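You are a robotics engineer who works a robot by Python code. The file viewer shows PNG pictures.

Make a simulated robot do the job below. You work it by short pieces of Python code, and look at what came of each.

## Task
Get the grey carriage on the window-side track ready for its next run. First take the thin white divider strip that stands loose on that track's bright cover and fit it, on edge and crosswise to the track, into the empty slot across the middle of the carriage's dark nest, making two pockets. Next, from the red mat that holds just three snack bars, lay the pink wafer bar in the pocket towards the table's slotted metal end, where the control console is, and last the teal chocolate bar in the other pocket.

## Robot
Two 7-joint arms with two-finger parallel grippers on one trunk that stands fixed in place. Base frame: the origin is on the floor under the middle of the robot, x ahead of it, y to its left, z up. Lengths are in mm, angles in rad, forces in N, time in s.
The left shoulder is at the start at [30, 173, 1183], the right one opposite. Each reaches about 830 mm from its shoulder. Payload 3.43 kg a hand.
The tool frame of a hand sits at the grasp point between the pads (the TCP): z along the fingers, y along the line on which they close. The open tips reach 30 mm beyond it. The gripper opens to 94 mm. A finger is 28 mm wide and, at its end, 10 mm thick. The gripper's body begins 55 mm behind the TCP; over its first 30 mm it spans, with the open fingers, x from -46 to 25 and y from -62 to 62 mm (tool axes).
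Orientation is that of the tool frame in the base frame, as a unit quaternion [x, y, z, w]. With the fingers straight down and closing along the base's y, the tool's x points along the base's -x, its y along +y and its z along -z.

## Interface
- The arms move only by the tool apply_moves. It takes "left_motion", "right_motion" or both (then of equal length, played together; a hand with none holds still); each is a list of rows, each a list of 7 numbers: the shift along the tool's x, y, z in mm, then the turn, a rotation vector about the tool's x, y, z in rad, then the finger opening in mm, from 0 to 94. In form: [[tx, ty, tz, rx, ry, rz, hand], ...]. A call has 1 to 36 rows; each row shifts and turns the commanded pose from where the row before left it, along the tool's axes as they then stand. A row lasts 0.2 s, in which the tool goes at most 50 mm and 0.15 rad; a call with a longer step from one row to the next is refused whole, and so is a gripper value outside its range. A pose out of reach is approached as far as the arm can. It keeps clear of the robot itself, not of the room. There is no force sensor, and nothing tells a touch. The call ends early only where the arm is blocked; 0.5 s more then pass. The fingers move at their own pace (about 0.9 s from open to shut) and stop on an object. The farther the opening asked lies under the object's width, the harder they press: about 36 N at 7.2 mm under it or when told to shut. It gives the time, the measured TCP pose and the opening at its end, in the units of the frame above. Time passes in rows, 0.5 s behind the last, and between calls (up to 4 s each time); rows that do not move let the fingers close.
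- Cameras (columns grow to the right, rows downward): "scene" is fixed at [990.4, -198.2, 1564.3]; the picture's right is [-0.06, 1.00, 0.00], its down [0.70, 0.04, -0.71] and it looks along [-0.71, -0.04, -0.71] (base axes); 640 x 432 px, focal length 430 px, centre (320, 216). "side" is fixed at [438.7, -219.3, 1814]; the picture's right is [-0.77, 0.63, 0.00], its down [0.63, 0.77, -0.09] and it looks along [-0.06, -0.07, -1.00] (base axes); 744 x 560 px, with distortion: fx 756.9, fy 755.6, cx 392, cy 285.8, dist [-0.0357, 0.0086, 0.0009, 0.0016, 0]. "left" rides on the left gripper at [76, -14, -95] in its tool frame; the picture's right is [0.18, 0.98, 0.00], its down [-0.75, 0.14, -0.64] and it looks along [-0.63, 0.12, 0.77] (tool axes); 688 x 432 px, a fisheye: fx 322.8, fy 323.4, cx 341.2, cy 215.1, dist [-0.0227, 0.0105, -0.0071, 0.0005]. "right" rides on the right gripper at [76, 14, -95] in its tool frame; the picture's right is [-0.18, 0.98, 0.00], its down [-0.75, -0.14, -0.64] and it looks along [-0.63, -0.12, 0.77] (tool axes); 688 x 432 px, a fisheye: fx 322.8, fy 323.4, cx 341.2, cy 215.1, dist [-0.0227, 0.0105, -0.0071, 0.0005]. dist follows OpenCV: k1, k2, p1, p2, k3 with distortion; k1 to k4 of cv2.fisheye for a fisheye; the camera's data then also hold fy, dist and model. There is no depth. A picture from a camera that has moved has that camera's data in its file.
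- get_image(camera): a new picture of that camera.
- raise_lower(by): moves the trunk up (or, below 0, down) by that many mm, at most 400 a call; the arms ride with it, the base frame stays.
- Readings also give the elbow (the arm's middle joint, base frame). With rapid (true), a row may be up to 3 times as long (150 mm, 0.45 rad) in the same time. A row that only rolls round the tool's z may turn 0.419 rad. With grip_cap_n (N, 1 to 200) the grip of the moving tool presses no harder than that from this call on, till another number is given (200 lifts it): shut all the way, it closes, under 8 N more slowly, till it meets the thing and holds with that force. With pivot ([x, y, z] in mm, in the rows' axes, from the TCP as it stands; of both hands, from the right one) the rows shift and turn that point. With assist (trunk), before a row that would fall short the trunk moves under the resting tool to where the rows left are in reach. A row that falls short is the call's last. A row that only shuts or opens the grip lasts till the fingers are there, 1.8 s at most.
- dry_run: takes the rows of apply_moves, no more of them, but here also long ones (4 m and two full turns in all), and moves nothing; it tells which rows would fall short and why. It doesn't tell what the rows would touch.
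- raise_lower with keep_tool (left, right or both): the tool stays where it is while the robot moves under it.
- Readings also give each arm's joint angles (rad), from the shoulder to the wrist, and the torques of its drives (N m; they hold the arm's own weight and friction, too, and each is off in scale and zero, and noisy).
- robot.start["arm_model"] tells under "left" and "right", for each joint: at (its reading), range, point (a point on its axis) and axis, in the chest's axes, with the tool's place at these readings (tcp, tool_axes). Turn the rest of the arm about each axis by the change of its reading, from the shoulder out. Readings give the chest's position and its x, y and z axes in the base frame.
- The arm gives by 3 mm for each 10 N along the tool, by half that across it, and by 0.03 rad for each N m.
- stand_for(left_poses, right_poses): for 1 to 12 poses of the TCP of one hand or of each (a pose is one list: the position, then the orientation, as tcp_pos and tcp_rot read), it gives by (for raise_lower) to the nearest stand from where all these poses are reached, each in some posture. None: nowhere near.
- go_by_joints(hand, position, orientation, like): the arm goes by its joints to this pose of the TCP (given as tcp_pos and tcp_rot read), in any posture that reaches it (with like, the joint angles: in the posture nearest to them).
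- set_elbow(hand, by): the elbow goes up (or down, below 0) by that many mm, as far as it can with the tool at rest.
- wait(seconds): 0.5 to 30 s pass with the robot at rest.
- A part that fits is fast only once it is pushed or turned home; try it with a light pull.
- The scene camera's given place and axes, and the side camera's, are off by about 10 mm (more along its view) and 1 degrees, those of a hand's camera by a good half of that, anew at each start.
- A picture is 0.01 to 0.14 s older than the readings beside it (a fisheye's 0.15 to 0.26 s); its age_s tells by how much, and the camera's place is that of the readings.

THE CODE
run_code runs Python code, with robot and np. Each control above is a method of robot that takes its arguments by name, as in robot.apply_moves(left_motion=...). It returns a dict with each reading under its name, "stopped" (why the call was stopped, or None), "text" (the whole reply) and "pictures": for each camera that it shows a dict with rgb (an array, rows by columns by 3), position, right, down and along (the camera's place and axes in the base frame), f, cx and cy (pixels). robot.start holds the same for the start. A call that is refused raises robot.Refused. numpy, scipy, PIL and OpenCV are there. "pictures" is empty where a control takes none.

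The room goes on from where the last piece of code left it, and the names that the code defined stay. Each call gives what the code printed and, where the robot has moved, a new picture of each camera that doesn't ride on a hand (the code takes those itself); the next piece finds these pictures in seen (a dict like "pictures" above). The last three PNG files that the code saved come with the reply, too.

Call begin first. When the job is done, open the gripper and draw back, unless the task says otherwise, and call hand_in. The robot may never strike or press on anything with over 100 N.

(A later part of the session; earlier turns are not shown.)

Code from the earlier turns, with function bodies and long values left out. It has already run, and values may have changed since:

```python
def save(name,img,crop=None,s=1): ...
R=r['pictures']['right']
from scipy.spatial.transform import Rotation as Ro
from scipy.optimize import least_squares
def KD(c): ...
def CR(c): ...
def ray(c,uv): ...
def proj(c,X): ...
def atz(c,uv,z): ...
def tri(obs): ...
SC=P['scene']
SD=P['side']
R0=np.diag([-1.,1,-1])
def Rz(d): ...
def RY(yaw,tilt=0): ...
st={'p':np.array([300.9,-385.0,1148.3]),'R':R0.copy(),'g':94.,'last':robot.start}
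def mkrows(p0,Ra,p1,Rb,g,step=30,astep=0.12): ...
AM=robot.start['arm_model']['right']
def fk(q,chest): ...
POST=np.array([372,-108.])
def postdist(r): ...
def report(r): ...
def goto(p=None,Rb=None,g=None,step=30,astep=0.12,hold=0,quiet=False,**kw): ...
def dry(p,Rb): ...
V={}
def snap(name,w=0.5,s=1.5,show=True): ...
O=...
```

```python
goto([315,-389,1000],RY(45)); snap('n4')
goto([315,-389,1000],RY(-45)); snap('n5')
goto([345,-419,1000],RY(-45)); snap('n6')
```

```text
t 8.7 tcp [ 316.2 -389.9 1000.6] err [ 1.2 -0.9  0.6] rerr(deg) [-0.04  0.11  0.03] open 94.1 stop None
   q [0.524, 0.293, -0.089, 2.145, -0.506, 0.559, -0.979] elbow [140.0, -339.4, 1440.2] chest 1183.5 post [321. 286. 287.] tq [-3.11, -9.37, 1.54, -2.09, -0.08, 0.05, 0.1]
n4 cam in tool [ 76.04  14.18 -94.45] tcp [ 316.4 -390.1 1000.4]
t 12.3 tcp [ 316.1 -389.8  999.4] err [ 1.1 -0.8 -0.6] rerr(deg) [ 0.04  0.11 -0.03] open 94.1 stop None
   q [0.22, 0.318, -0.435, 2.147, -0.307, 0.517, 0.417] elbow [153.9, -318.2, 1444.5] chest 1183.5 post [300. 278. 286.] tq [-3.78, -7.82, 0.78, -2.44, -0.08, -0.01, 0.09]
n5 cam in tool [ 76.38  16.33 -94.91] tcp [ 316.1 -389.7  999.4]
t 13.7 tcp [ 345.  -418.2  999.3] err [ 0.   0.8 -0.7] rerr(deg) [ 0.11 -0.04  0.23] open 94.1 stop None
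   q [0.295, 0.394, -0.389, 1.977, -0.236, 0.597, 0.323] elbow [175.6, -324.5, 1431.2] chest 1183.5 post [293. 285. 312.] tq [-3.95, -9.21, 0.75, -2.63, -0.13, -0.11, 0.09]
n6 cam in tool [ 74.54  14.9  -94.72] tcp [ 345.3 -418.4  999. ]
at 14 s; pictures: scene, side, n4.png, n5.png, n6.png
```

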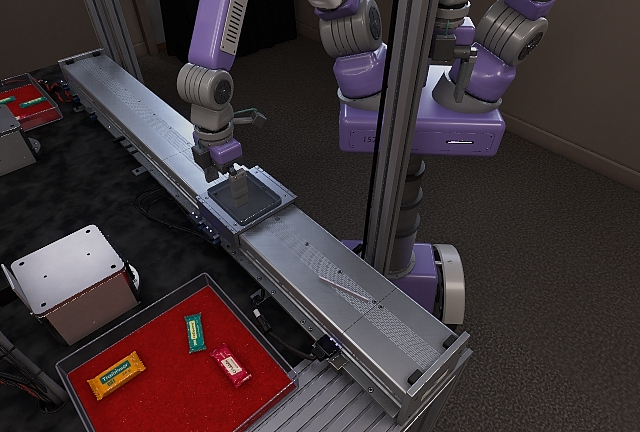

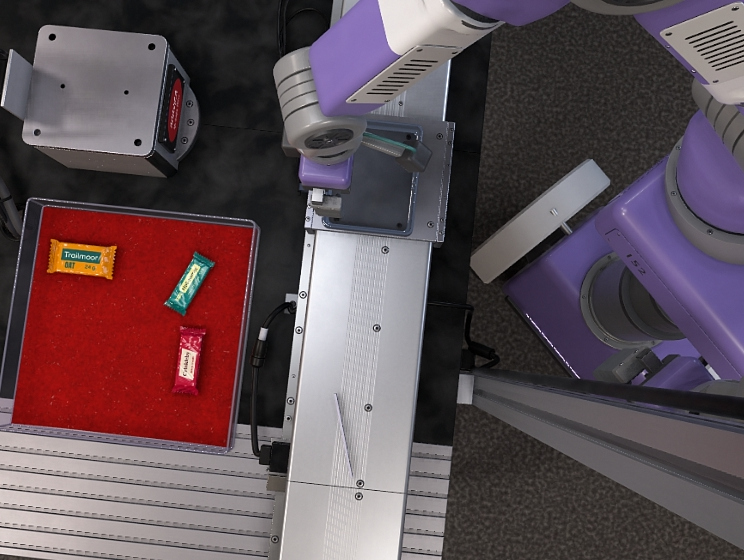

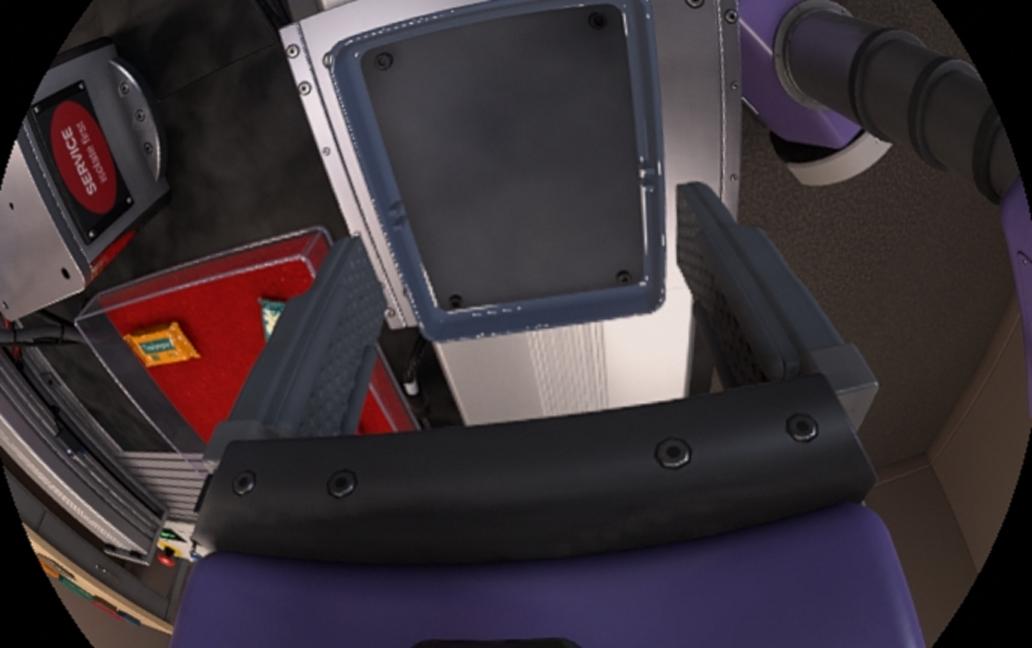

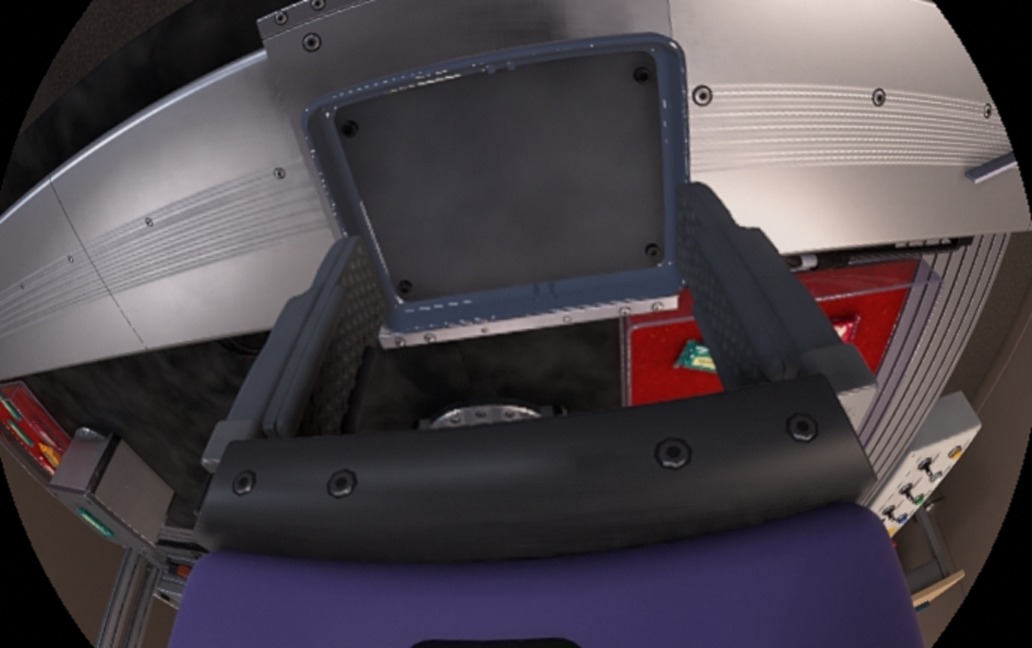

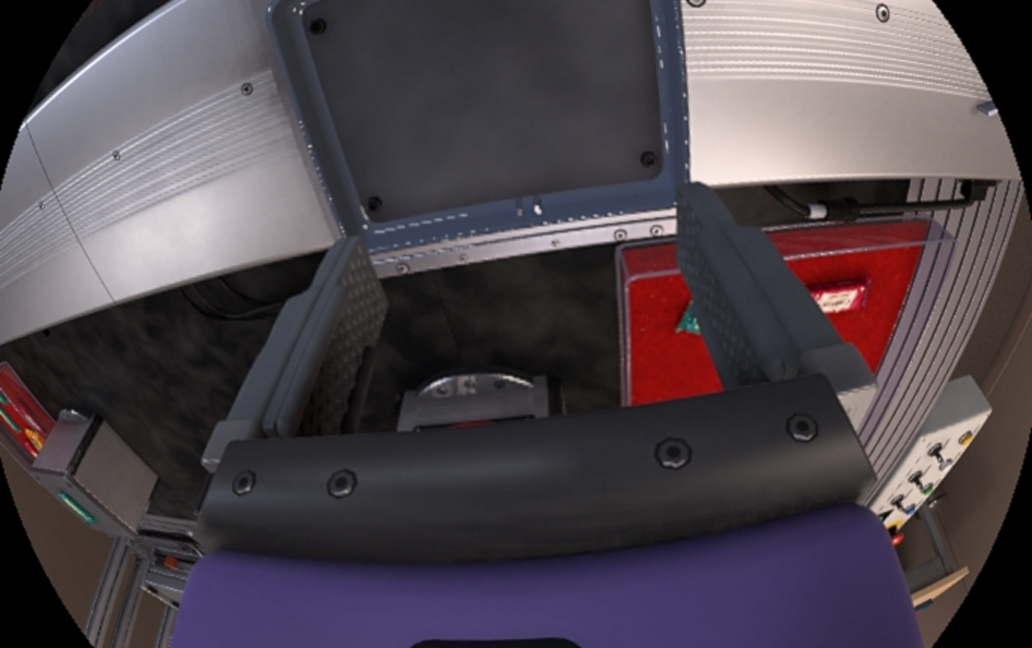

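```python
goto([315,-389,1000],RY(0)); snap('n7',show=False)
goto([315,-389,1000],RY(90)); snap('n8')
goto([315,-389,1000],RY(135)); snap('n9')
goto([315,-389,1060],RY(135)); snap('n10')
```

```text
t 16.0 tcp [ 315.6 -389.9 1000.4] err [ 0.6 -0.9  0.4] rerr(deg) [-0.11 -0.11 -0.11] open 94.1 stop None
   q [0.379, 0.298, -0.255, 2.15, -0.422, 0.529, -0.265] elbow [148.6, -326.9, 1444.8] chest 1183.5 post [313. 284. 287.] tq [-3.45, -8.72, 1.24, -2.59, 0.03, 0.09, 0.12]
n7 cam in tool [ 76.17  15.21 -94.38] tcp [ 315.9 -389.9 1000.4]
t 19.6 tcp [ 315.5 -389.8 1000. ] err [ 0.5 -0.8  0. ] rerr(deg) [ 0.16 -0.    0.16] open 94.1 stop None
   q [0.653, 0.293, 0.059, 2.149, -0.581, 0.576, -1.7] elbow [131.8, -347.8, 1437.1] chest 1183.5 post [328. 286. 286.] tq [-2.91, -9.11, 2.19, -2.38, -0.16, 0.05, 0.08]
n8 cam in tool [ 74.47  13.52 -93.38] tcp [ 315.4 -389.9  999.9]
t 21.8 tcp [ 315.6 -390.1 1000.1] err [ 0.6 -1.1  0.1] rerr(deg) [0.   0.   0.33] open 94.1 stop None
   q [0.778, 0.297, 0.202, 2.149, -0.649, 0.6, -2.428] elbow [128.8, -355.3, 1434.5] chest 1183.5 post [333. 286. 286.] tq [-2.82, -9.15, 2.28, -2.43, -0.13, 0.05, 0.05]
n9 cam in tool [ 75.68  12.64 -94.72] tcp [ 315.7 -390.1 1000.1]
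t 23.1 tcp [ 316.2 -390.1 1058.6] err [ 1.2 -1.1 -1.4] rerr(deg) [-0.11  0.04  0.08] open 94.1 stop None
   q [0.792, 0.154, 0.262, 2.115, -0.506, 0.756, -2.545] elbow [90.4, -330.8, 1458.4] chest 1183.5 post [341. 286. 287.] tq [-3.16, -8.68, 1.97, -3.32, -0.08, 0.03, 0.05]
n10 cam in tool [ 75.01  13.57 -95.12] tcp [ 316.1 -390.2 1059. ]
at 24 s; pictures: scene, side, n8.png, n9.png, n10.png
```

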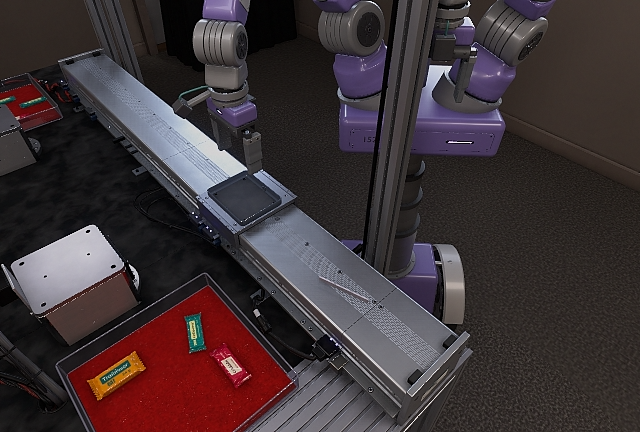

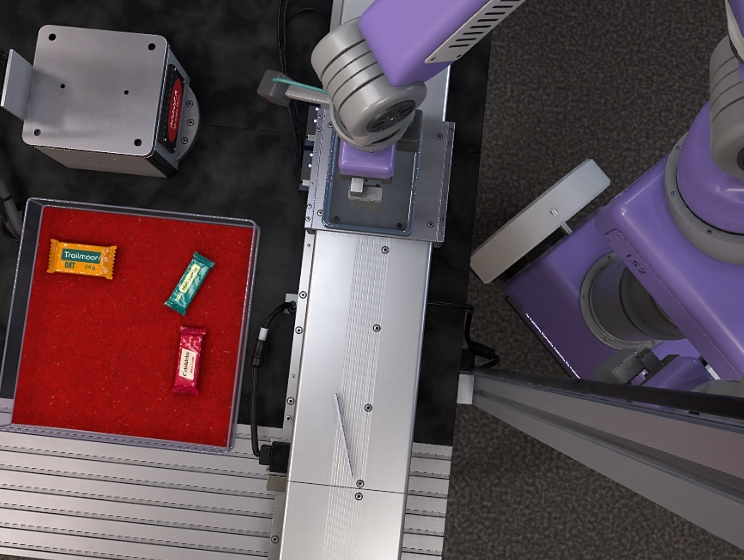

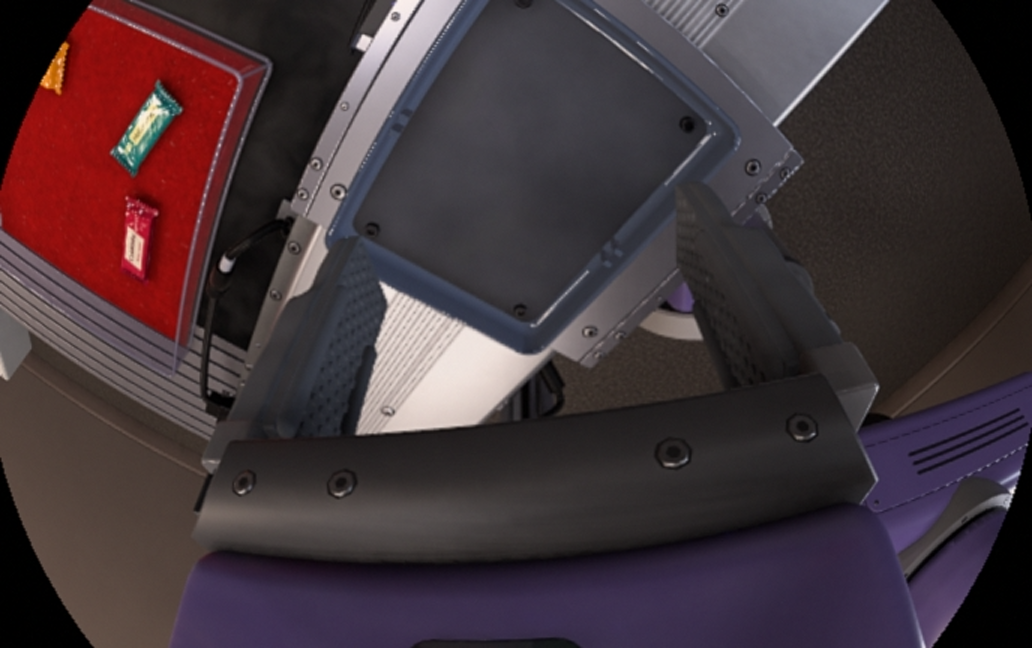

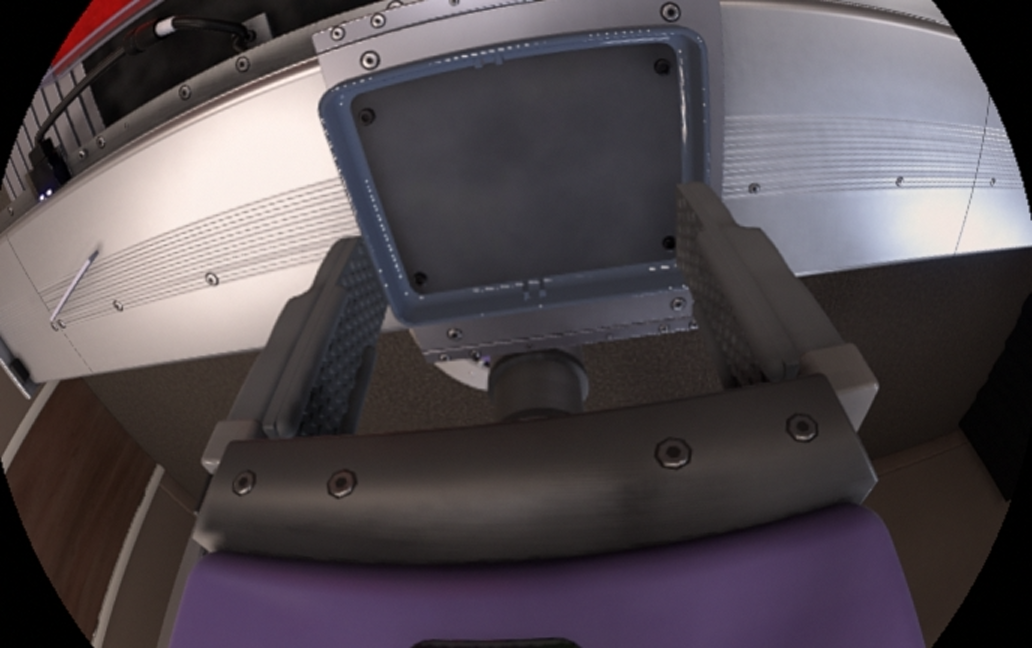

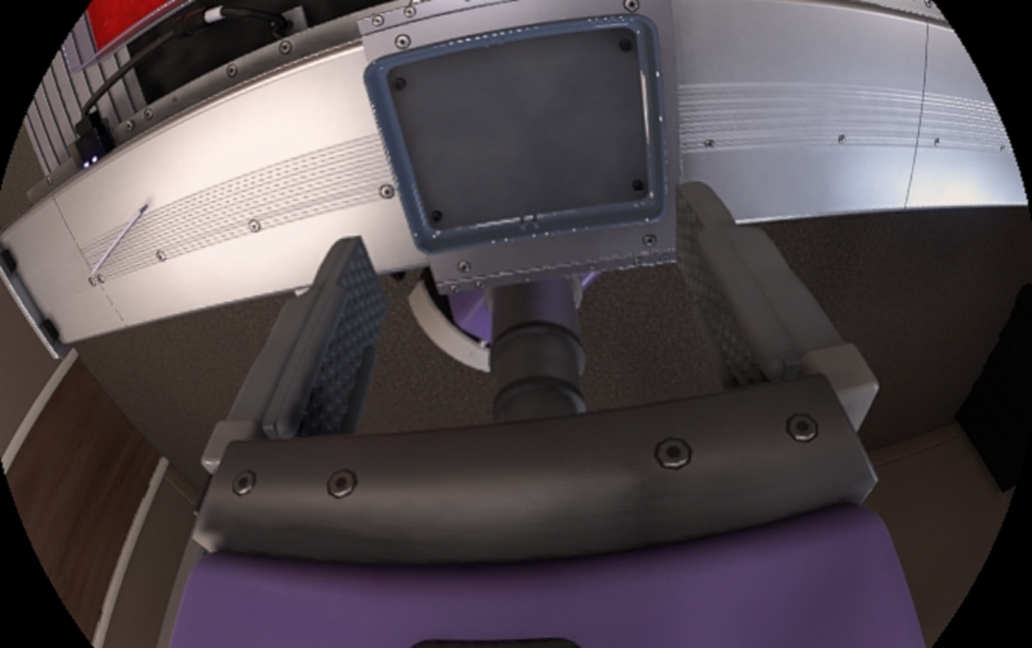

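```python
goto([420,-310,1050],RY(63)); snap('d1')
goto([480,-260,1020],RY(63)); snap('d2')
```

```text
t 26.1 tcp [ 420.5 -309.1 1048.9] err [ 0.5  0.9 -1.1] rerr(deg) [-0.06  0.1  -0.07] open 94.1 stop None
   q [0.396, 0.401, 0.169, 1.895, -0.557, 0.843, -0.965] elbow [177.1, -321.9, 1427.9] chest 1183.1 post [288. 203. 207.] tq [-3.94, -10.28, 2.44, -3.03, -0.05, 0.07, 0.07]
d1 cam in tool [ 75.66  12.96 -93.9 ] tcp [ 420.2 -309.4 1048.9]
t 27.8 tcp [ 481.  -261.1 1019. ] err [ 1.  -1.1 -1. ] rerr(deg) [0.   0.   0.09] open 94.1 stop None
   q [0.269, 0.614, 0.166, 1.709, -0.595, 0.871, -0.836] elbow [236.5, -303.0, 1391.2] chest 1183.1 post [238. 168. 186.] tq [-4.75, -12.02, 2.93, -2.79, -0.08, -0.1, 0.02]
d2 cam in tool [ 74.78  14.98 -95.8 ] tcp [ 480.8 -261.2 1018.9]
at 28 s; pictures: scene, side, d1.png, d2.png
```

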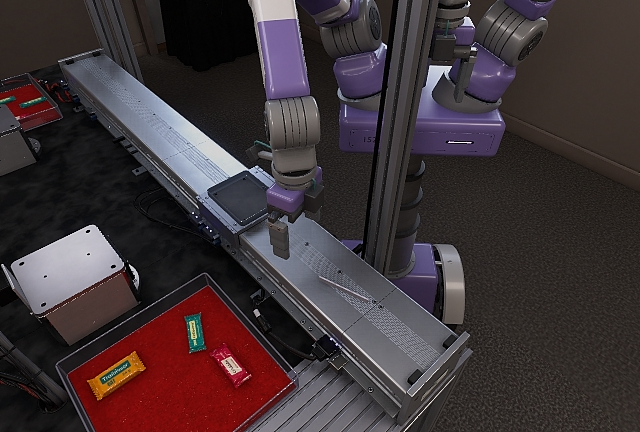

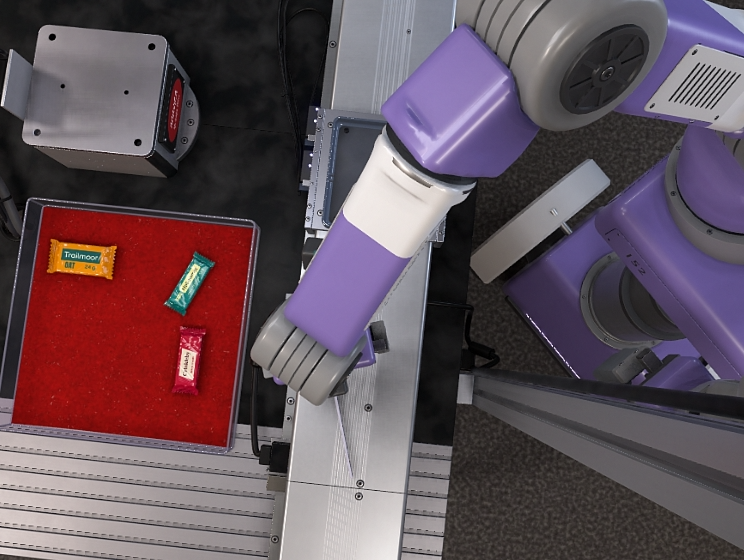

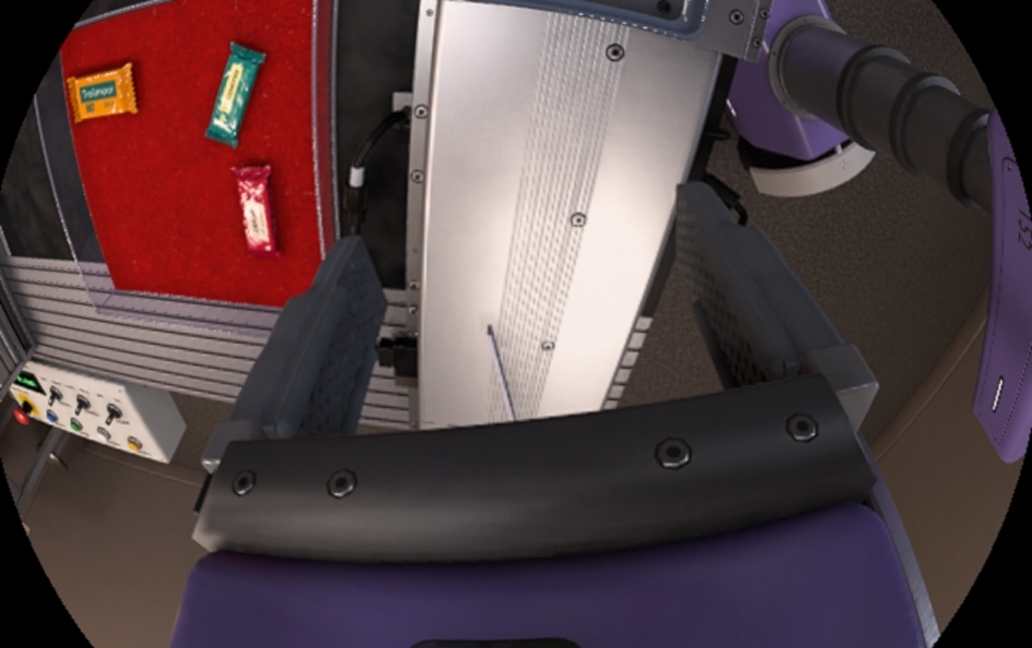

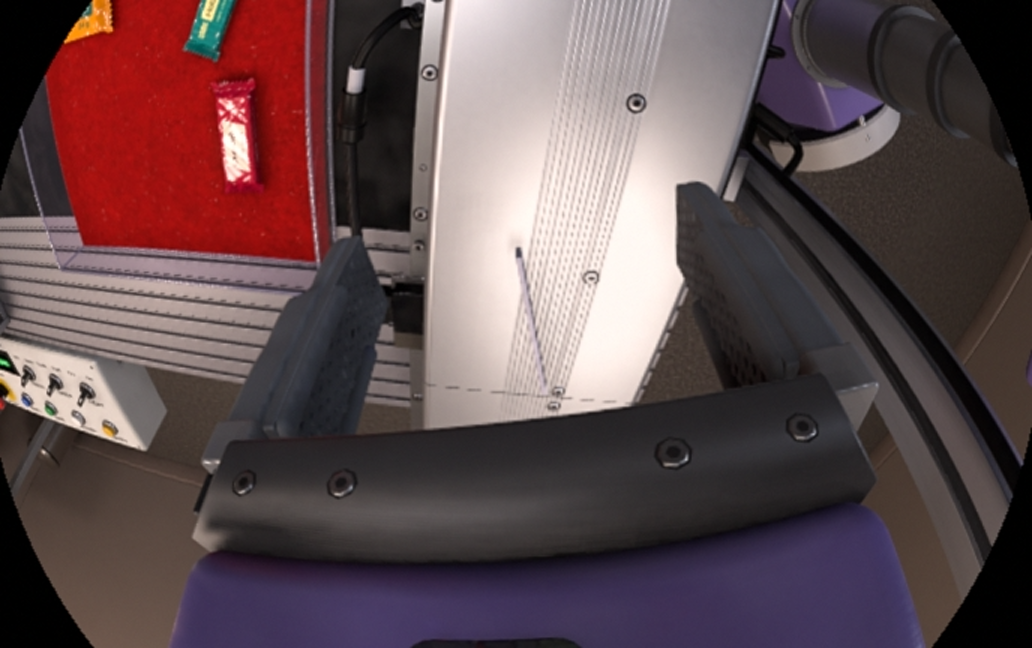

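```python
r=robot.set_elbow(hand='right',by=-30); report(r)
goto([535,-185,1000],RY(63)); snap('d3')
```

```text
t 29.3 tcp [ 481.  -261.  1019.4] err [ 1.  -1.  -0.6] rerr(deg) [0.   0.   0.09] open 94.1 stop None
   q [0.565, 0.682, 0.583, 1.71, -0.873, 1.007, -0.648] elbow [229.0, -349.1, 1365.7] chest 1183.5 post [275. 180. 187.] tq [-5.69, -11.81, 4.01, -2.5, -0.02, -0.06, 0.09]
t 30.6 tcp [ 535.5 -186.2  999.9] err [ 0.5 -1.2 -0.1] rerr(deg) [-0.06  0.1   0.09] open 94.1 stop None
   q [0.346, 0.888, 0.538, 1.48, -0.897, 1.077, -0.546] elbow [291.5, -304.2, 1328.1] chest 1183.6 post [212. 140. 180.] tq [-5.54, -13.57, 4.43, -2.43, -0.18, -0.05, 0.14]
d3 cam in tool [ 74.77  14.3  -93.2 ] tcp [ 535.3 -186.6 1000. ]
at 31 s; pictures: scene, side, d3.png
```

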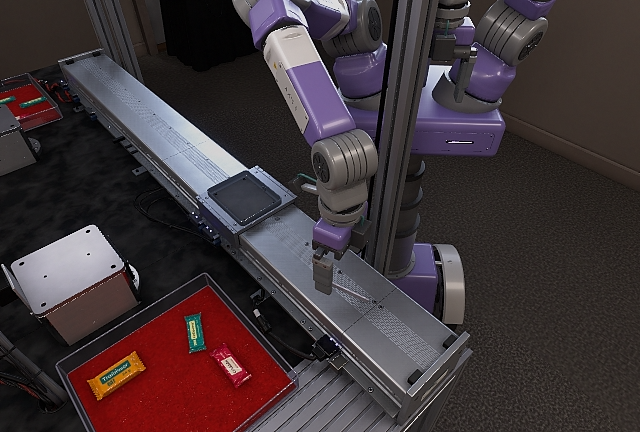

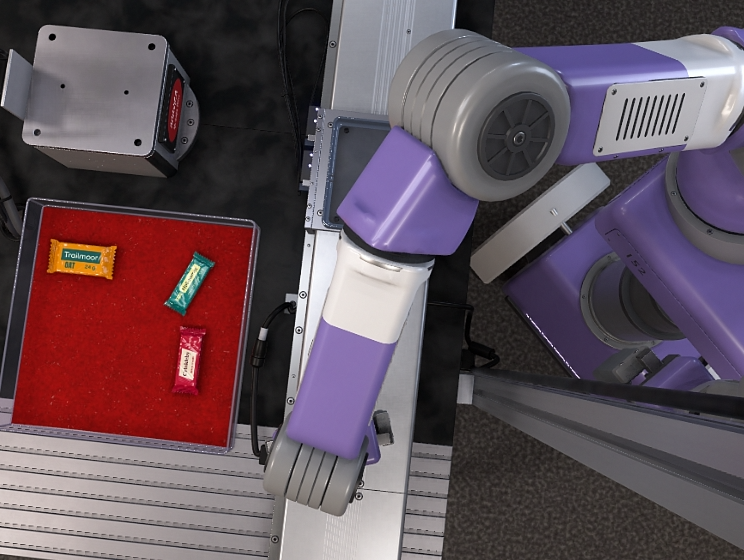

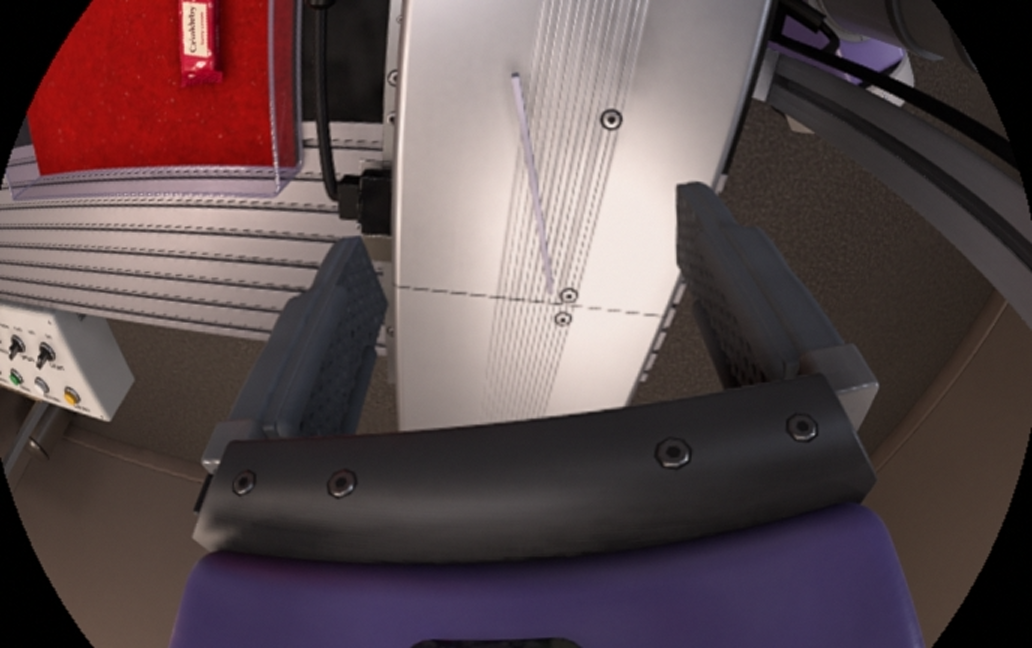

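```python
goto([535,-180,980],RY(110)); snap('d4')
goto([535,-180,980],RY(153)); snap('d5')
goto([535,-180,980],RY(25)); snap('d6')
```

```text
t 32.8 tcp [ 534.8 -180.6  978.8] err [-0.2 -0.6 -1.2] rerr(deg) [-0.03  0.16  0.11] open 94.1 stop None
   q [0.419, 0.967, 0.651, 1.484, -1.028, 1.107, -1.293] elbow [298.2, -318.2, 1304.4] chest 1183.9 post [220. 143. 178.] tq [-5.75, -13.52, 4.89, -1.99, -0.1, 0.01, 0.08]
d4 cam in tool [ 76.49  12.02 -94.4 ] tcp [ 534.8 -180.7  978.9]
t 35.0 tcp [ 534.8 -180.6  978.4] err [-0.2 -0.6 -1.6] rerr(deg) [-0.11  0.03 -0.07] open 94.1 stop None
   q [0.475, 1.007, 0.752, 1.484, -1.114, 1.162, -2.004] elbow [297.2, -327.4, 1288.4] chest 1184.7 post [228. 147. 179.] tq [-5.83, -12.75, 5.34, -1.89, -0.17, 0.04, 0.05]
d5 cam in tool [ 77.79  13.66 -95.34] tcp [ 534.9 -180.6  978.3]
t 39.6 tcp [ 535.2 -181.   978.3] err [ 0.2 -1.  -1.7] rerr(deg) [-0.22 -0.05 -0.18] open 94.1 stop None
   q [0.281, 0.901, 0.419, 1.484, -0.845, 0.993, 0.103] elbow [297.3, -289.5, 1327.5] chest 1184.2 post [198. 134. 178.] tq [-6.4, -13.48, 3.86, -2.82, 0.01, -0.06, 0.07]
d6 cam in tool [ 74.62  14.33 -95.3 ] tcp [ 535.2 -181.   978.4]
at 40 s; pictures: scene, side, d4.png, d5.png, d6.png
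```

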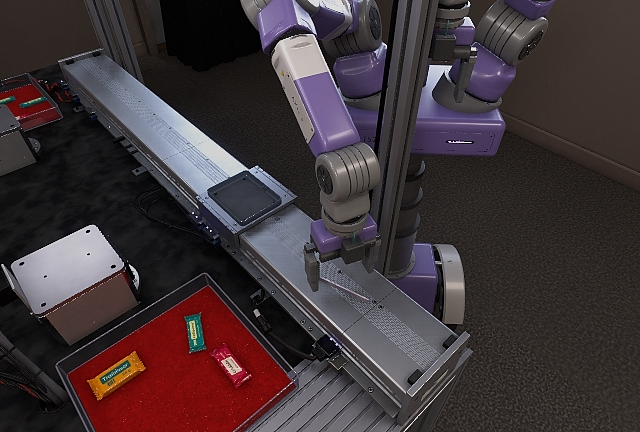

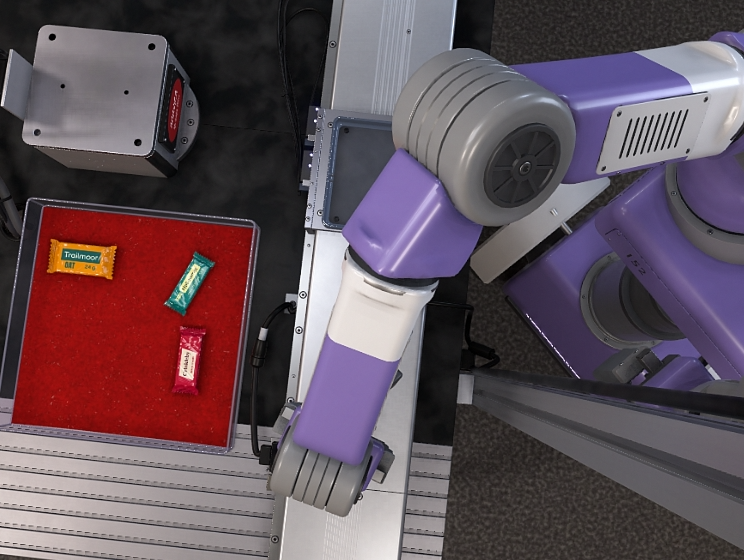

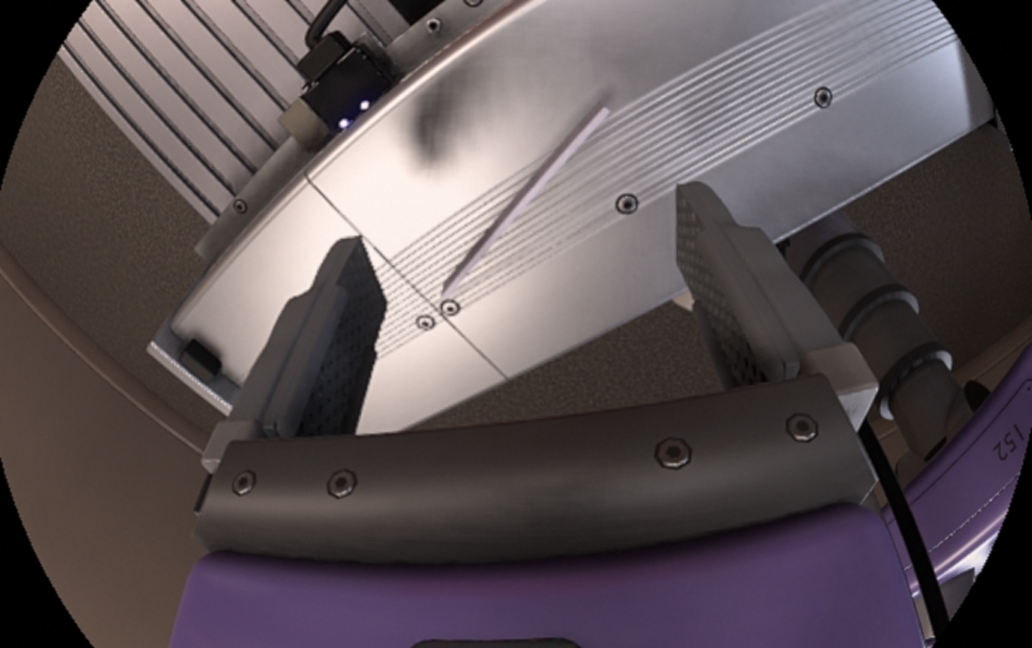

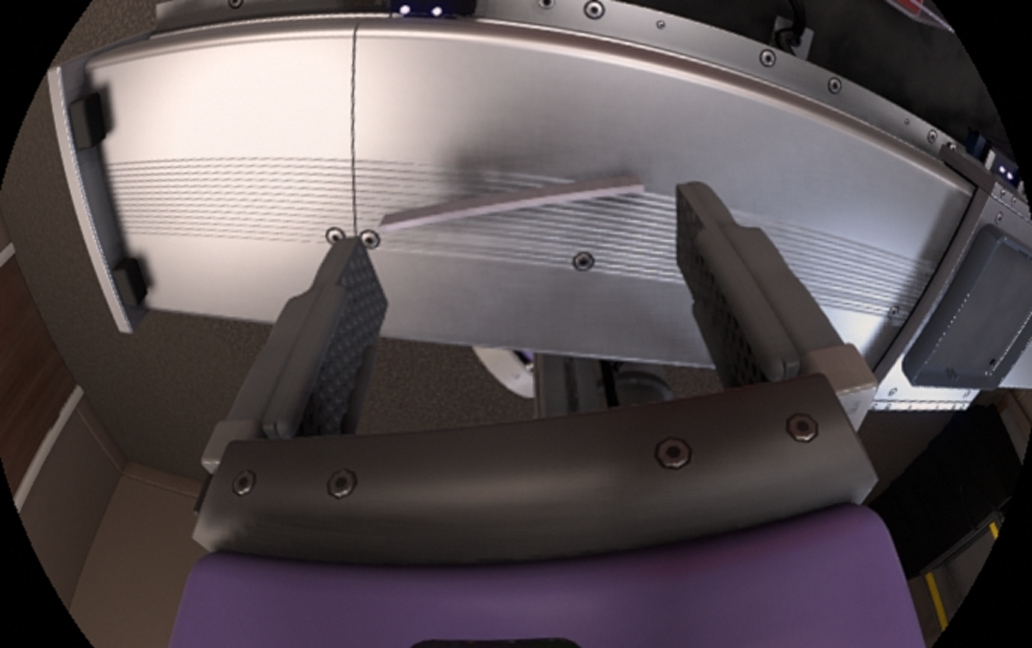

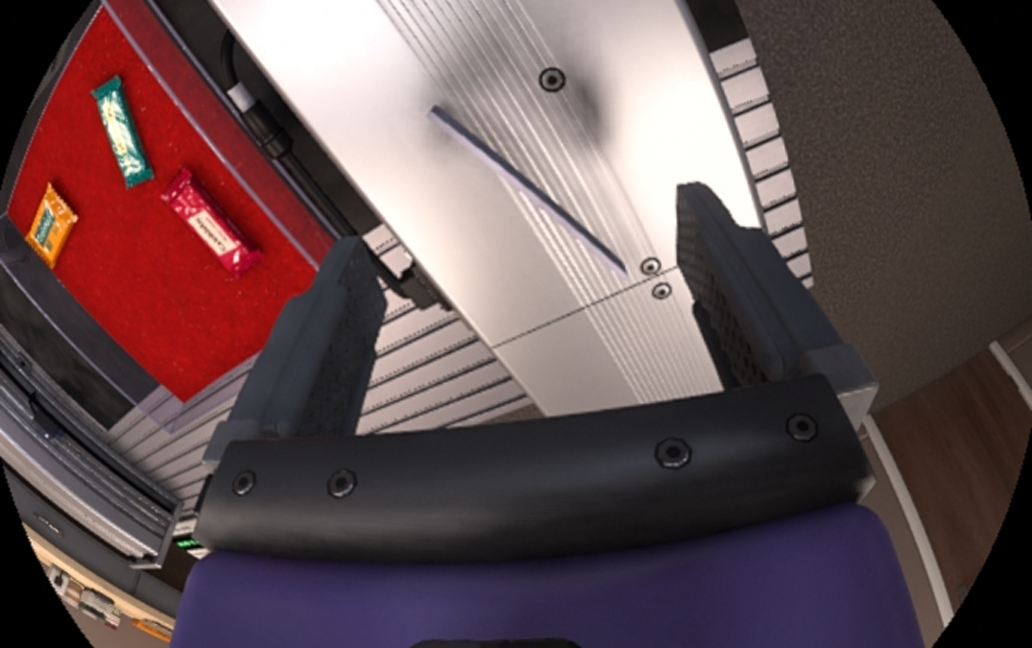

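```python
add={'n4':dict(D=(384,61),C=(598,20),B=(624,278),A=(456,302)),
'n5':dict(C=(350,129),B=(642,75),A=(653,251),D=(405,288),s1=(703,96),s2=(879,97),s3=(988,111),pC=(312,42),s0=(280,174),sm1=(149,222)),
'n6':dict(C=(319,26),A=(648,159),D=(375,204),s2=(883,13),s0=(247,89),sm1=(117,156)),
'n8':dict(A=(372,229),B=(520,311),C=(688,125),pA=(339,192),pB=(590,332),pC=(753,167),s0=(722,10),s2=(388,411)),
'n9':dict(A=(367,116),D=(662,66),C=(669,243),B=(420,278),pA=(370,61),pD=(671,11),pB=(454,333),pC=(679,304),s2=(212,280),s3=(118,305),s0=(755,188),sm1=(900,182)),
'n10':dict(A=(400,84),D=(626,45),C=(638,185),B=(436,216),pA=(403,41),pD=(632,4),pB=(464,267),pC=(650,240),s1=(387,191),s2=(254,226),s3=(161,256),s0=(710,144),sm1=(842,139)),
'n2':dict(pC=(352,21),s3=(924,73),s0=(318,127),sm1=(197,172)),
'd1':dict(s1=(615,52),s2=(578,220),s3=(548,346),pB=(737,17)),
'd2':dict(s2=(636,103),s3=(591,278),s4=(558,392),s5=(554,406)),
'd3':dict(s3=(611,119),s4=(569,296),s5=(563,319)),
'd4':dict(s2=(823,97),s3=(627,204),s4=(450,308),s5=(425,323)),
'd5':dict(s3=(583,261),s4=(370,239),s5=(335,236),s2=(896,311)),
'd6':dict(s3=(552,79),s4=(651,266),s5=(661,291))}
for n,d in add.items():
    for k,uv in d.items(): O.setdefault(k,{})[n]=uv
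OB={(k,n):(np.array(uv)+.5)/1.5-.5 for k,v in O.items() for n,uv in v.items()}
Cn=np.array([[-0.18,0.98,0],[-0.75,-0.14,-0.64],[-0.63,-0.12,0.77]]).T
Cn=Ro.from_matrix([Ro.from_quat(c['quat']).as_matrix().T@CR(c) for c in V.values()]).mean().as_matrix()
print(Cn.T)
HE=np.zeros(6)
def mkcam(c,he,dp=np.zeros(6)):
    Rt=Ro.from_rotvec(dp[3:]).as_matrix()@Ro.from_quat(c['quat']).as_matrix(); p=c['tcp']+dp[:3]
    Rc=Rt@Ro.from_rotvec(he[3:]).as_matrix()@Cn
    o=dict(c); o.update(position=p+Rt@(np.array([76,14,-95.])+he[:3]),right=Rc[:,0],down=Rc[:,1],along=Rc[:,2],Rt=Rt,pt=p); return o
def BA(OB,sp=0.4,sr=0.002,spx=0.4):
    ks=sorted({k for k,n in OB}); ns=sorted({n for k,n in OB})
    X0=np.array([tri([(V[n],uv) for (kk,n),uv in OB.items() if kk==k])[0] for k in ks])
    by={n:([ks.index(k) for (k,nn) in OB if nn==n],np.array([uv for (k,nn),uv in OB.items() if nn==n])) for n in ns}
    def f(x):
        he=x[:6];X=x[6:6+3*len(ks)].reshape(-1,3);dp=x[6+3*len(ks):].reshape(-1,6);res=[]
        for i,n in enumerate(ns):
            res.append(((proj(mkcam(V[n],he,dp[i]),X[by[n][0]])-by[n][1])/spx).ravel())
        res+= [(dp[:,:3]/sp).ravel(),(dp[:,3:]/sr).ravel(),he[:3]/5,he[3:]/0.012]
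        return np.concatenate(res)
    x0=np.r_[np.zeros(6),X0.ravel(),np.zeros(6*len(ns))]
    s=least_squares(f,x0,x_scale='jac',loss='soft_l1',f_scale=2)
    x=s.x; cov=np.linalg.inv(s.jac.T@s.jac); sd=np.sqrt(np.diag(cov))
    X=dict(zip(ks,x[6:6+3*len(ks)].reshape(-1,3))); dp=dict(zip(ns,x[6+3*len(ks):].reshape(-1,6)))
    print('he',x[:3],np.degrees(x[3:6]),'sd',sd[:3],np.degrees(sd[3:6]),'rms px',np.sqrt(np.mean(s.fun[:2*len(OB)]**2))*spx)
    for i,k in enumerate(ks): print(k,X[k],sd[6+3*i:9+3*i])
    for n in ns: print(n,dp[n][:3],np.degrees(dp[n][3:]))
    return x[:6],X,dp
HE,X,DP=BA(OB)
```

```text
[[-0.18  0.98  0.  ]
 [-0.75 -0.14 -0.64]
 [-0.63 -0.12  0.77]]
he [-2.87 -2.27  1.21] [ 0.35  0.27 -0.17] sd [0.4  0.27 5.04] [0.06 0.1  0.08] rms px 5.604359421744965
A [ 379.34 -381.48  919.94] [0.26 0.2  5.08]
B [ 325.99 -327.68  919.5 ] [0.21 0.25 5.08]
C [ 248.47 -405.31  919.96] [0.28 0.24 5.08]
D [ 302.04 -458.91  920.14] [0.25 0.29 5.09]
pA [ 389.16 -400.25  916.99] [0.4  0.4  5.19]
pB [ 295.41 -305.47  915.47] [0.24 0.35 5.09]
pC [ 217.77 -383.33  915.92] [0.4  0.29 5.1 ]
pD [ 312.29 -477.55  917.72] [1.3  0.82 7.3 ]
s0 [ 225.3  -448.4   903.55] [0.42 0.34 5.1 ]
s1 [ 356.44 -317.26  902.76] [0.27 0.26 5.1 ]
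s2 [ 423.82 -249.69  903.1 ] [0.3  0.32 5.08]
s3 [ 492.27 -181.15  901.8 ] [0.28 0.3  5.08]
s4 [ 555.59 -117.77  902.54] [0.37 0.56 5.11]
s5 [ 566.45 -107.01  902.25] [0.4  0.62 5.12]
sm1 [ 159.83 -513.92  904.35] [0.78 0.65 5.14]
d1 [-0.19 -0.39 -0.26] [-0.09  0.02  0.04]
d2 [-0.5   0.22  0.3 ] [ 0.09  0.05 -0.01]
d3 [-0.42  0.18 -0.24] [-0.01  0.08  0.01]
d4 [ 0.17 -0.5   0.28] [-0.13  0.07 -0.04]
d5 [ 0.24  0.24 -0.82] [ 0.17 -0.26  0.06]
d6 [ 0.1  -0.14  0.13] [ 0.   -0.02 -0.  ]
n1 [0.7  0.12 0.41] [ 0.02 -0.13 -0.02]
n10 [-0.45  0.17  0.35] [ 0.    0.1  -0.03]
n2 [0.22 0.48 0.68] [ 0.11 -0.01  0.  ]
n3 [0.32 0.15 0.5 ] [ 0.1  -0.1   0.03]
n4 [-0.33 -0.55 -1.09] [-0.08  0.07 -0.06]
n5 [-0.52  0.24  0.03] [0.05 0.12 0.07]
n6 [ 0.06 -0.74  0.3 ] [-0.05 -0.02 -0.08]
n8 [ 0.03  0.05 -0.5 ] [ 0.04 -0.08  0.17]
n9 [ 0.18  0.28 -0.47] [-0.01 -0.02 -0.12]
r0 [ 0.35 -0.1  -0.09] [-0.03 -0.12 -0.01]
at 40 s; pictures: none, as the robot has not moved
```

```python
for (k,n),uv in OB.items():
    e=proj(mkcam(V[n],HE,DP[n]),X[k])-uv
    if np.abs(e).max()>0.9: print(k,n,e)
goto([480,-260,1020],RY(63))
goto([340,-390,1020],RY(45))
def RT(yaw,ty=0,tx=0): return Rz(yaw)@R0@Ro.from_euler('y',ty,degrees=True).as_matrix()@Ro.from_euler('x',tx,degrees=True).as_matrix()
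for a in [(45,30,0),(45,-25,0),(45,15,25),(45,15,-25)]:
    print(a, RT(*a)[:,2]); dry([330,-380,1010],RT(*a))
```

```text
s2 d4 [ 1.59 -0.06]
s2 d5 [-79.42 -12.15]
t 41.7 tcp [ 479.4 -261.4 1019.3] err [-0.6 -1.4 -0.7] rerr(deg) [ 0.02 -0.26  0.03] open 94.1 stop None
   q [0.574, 0.682, 0.592, 1.714, -0.88, 1.005, -0.644] elbow [232.9, -351.7, 1363.1] chest 1181.6 post [277. 181. 188.] tq [-5.51, -11.53, 3.84, -2.83, -0.08, 0.11, 0.11]
t 43.6 tcp [ 339.4 -389.5 1019.2] err [-0.6  0.5 -0.8] rerr(deg) [-0.23 -0.34  0.03] open 94.1 stop None
   q [0.991, 0.326, 0.517, 2.07, -0.726, 0.737, -0.763] elbow [119.2, -370.3, 1427.0] chest 1181.6 post [339. 283. 283.] tq [-3.48, -9.46, 2.83, -2.94, -0.14, 0.11, 0.09]
(45, 30, 0) [-0.35 -0.35 -0.87]
every row is in reach
(45, -25, 0) [ 0.3   0.3  -0.91]
every row is in reach
(45, 15, 25) [ 0.13 -0.46 -0.88]
every row is in reach
(45, 15, -25) [-0.46  0.13 -0.88]
every row is in reach
at 44 s; pictures: scene, side
```

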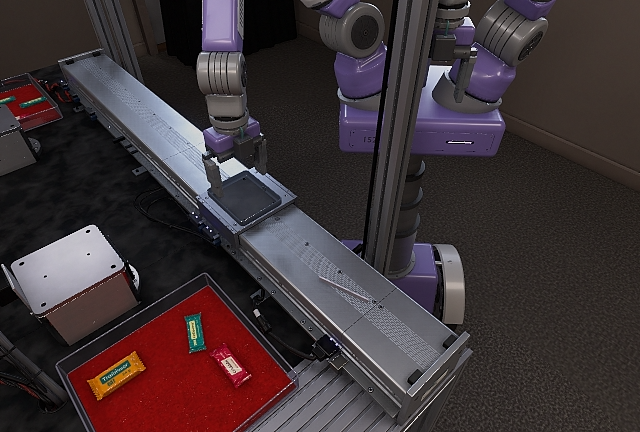

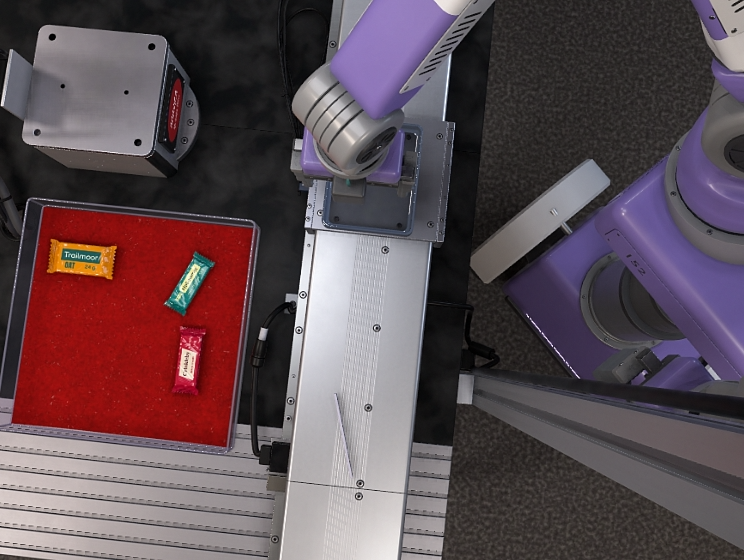

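```python
goto([305,-402,1010],RT(45,30,0)); snap('t1')
goto([290,-415,1015],RT(45,-22,0)); snap('t2')
goto([285,-370,1025],RT(45,15,25)); snap('t3')
```

```text
t 45.0 tcp [ 305.5 -401.7 1008.3] err [ 0.5  0.3 -1.7] rerr(deg) [0.01 0.   0.05] open 94.1 stop None
   q [0.714, 0.473, 0.382, 2.059, -1.101, 1.169, -0.326] elbow [172.1, -363.1, 1399.0] chest 1182.0 post [314. 222. 222.] tq [-3.47, -10.19, 2.51, -2.51, -0.2, 0.5, 0.06]
t1 cam in tool [ 76.41  13.85 -95.77] tcp [ 305.4 -401.7 1008.2]
t 47.4 tcp [ 288.5 -416.8 1014.7] err [-1.5 -1.8 -0.3] rerr(deg) [ 0.13  0.12 -0.3 ] open 94.1 stop None
   q [1.578, 0.284, 0.747, 2.14, -0.061, 0.562, -1.655] elbow [52.8, -384.6, 1424.2] chest 1182.0 post [348. 386. 318.] tq [-2.2, -9.07, 2.86, -2.34, 0.28, 0.11, 0.02]
t2 cam in tool [ 75.65  12.2  -95.52] tcp [ 289.6 -413.7 1014.7]
t 49.8 tcp [ 284.4 -370.  1024.7] err [-0.6  0.  -0.3] rerr(deg) [-0.23 -0.04  0.07] open 94.1 stop None
   q [0.726, 0.187, 0.384, 2.553, -1.712, 0.775, 0.305] elbow [106.4, -328.5, 1458.3] chest 1182.0 post [335. 201. 201.] tq [-2.16, -6.86, 1.83, -1.9, -0.24, 0.48, 0.04]
t3 cam in tool [ 73.81  13.35 -95.65] tcp [ 284.5 -370.3 1024.6]
at 50 s; pictures: scene, side, t1.png, t2.png, t3.png
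```

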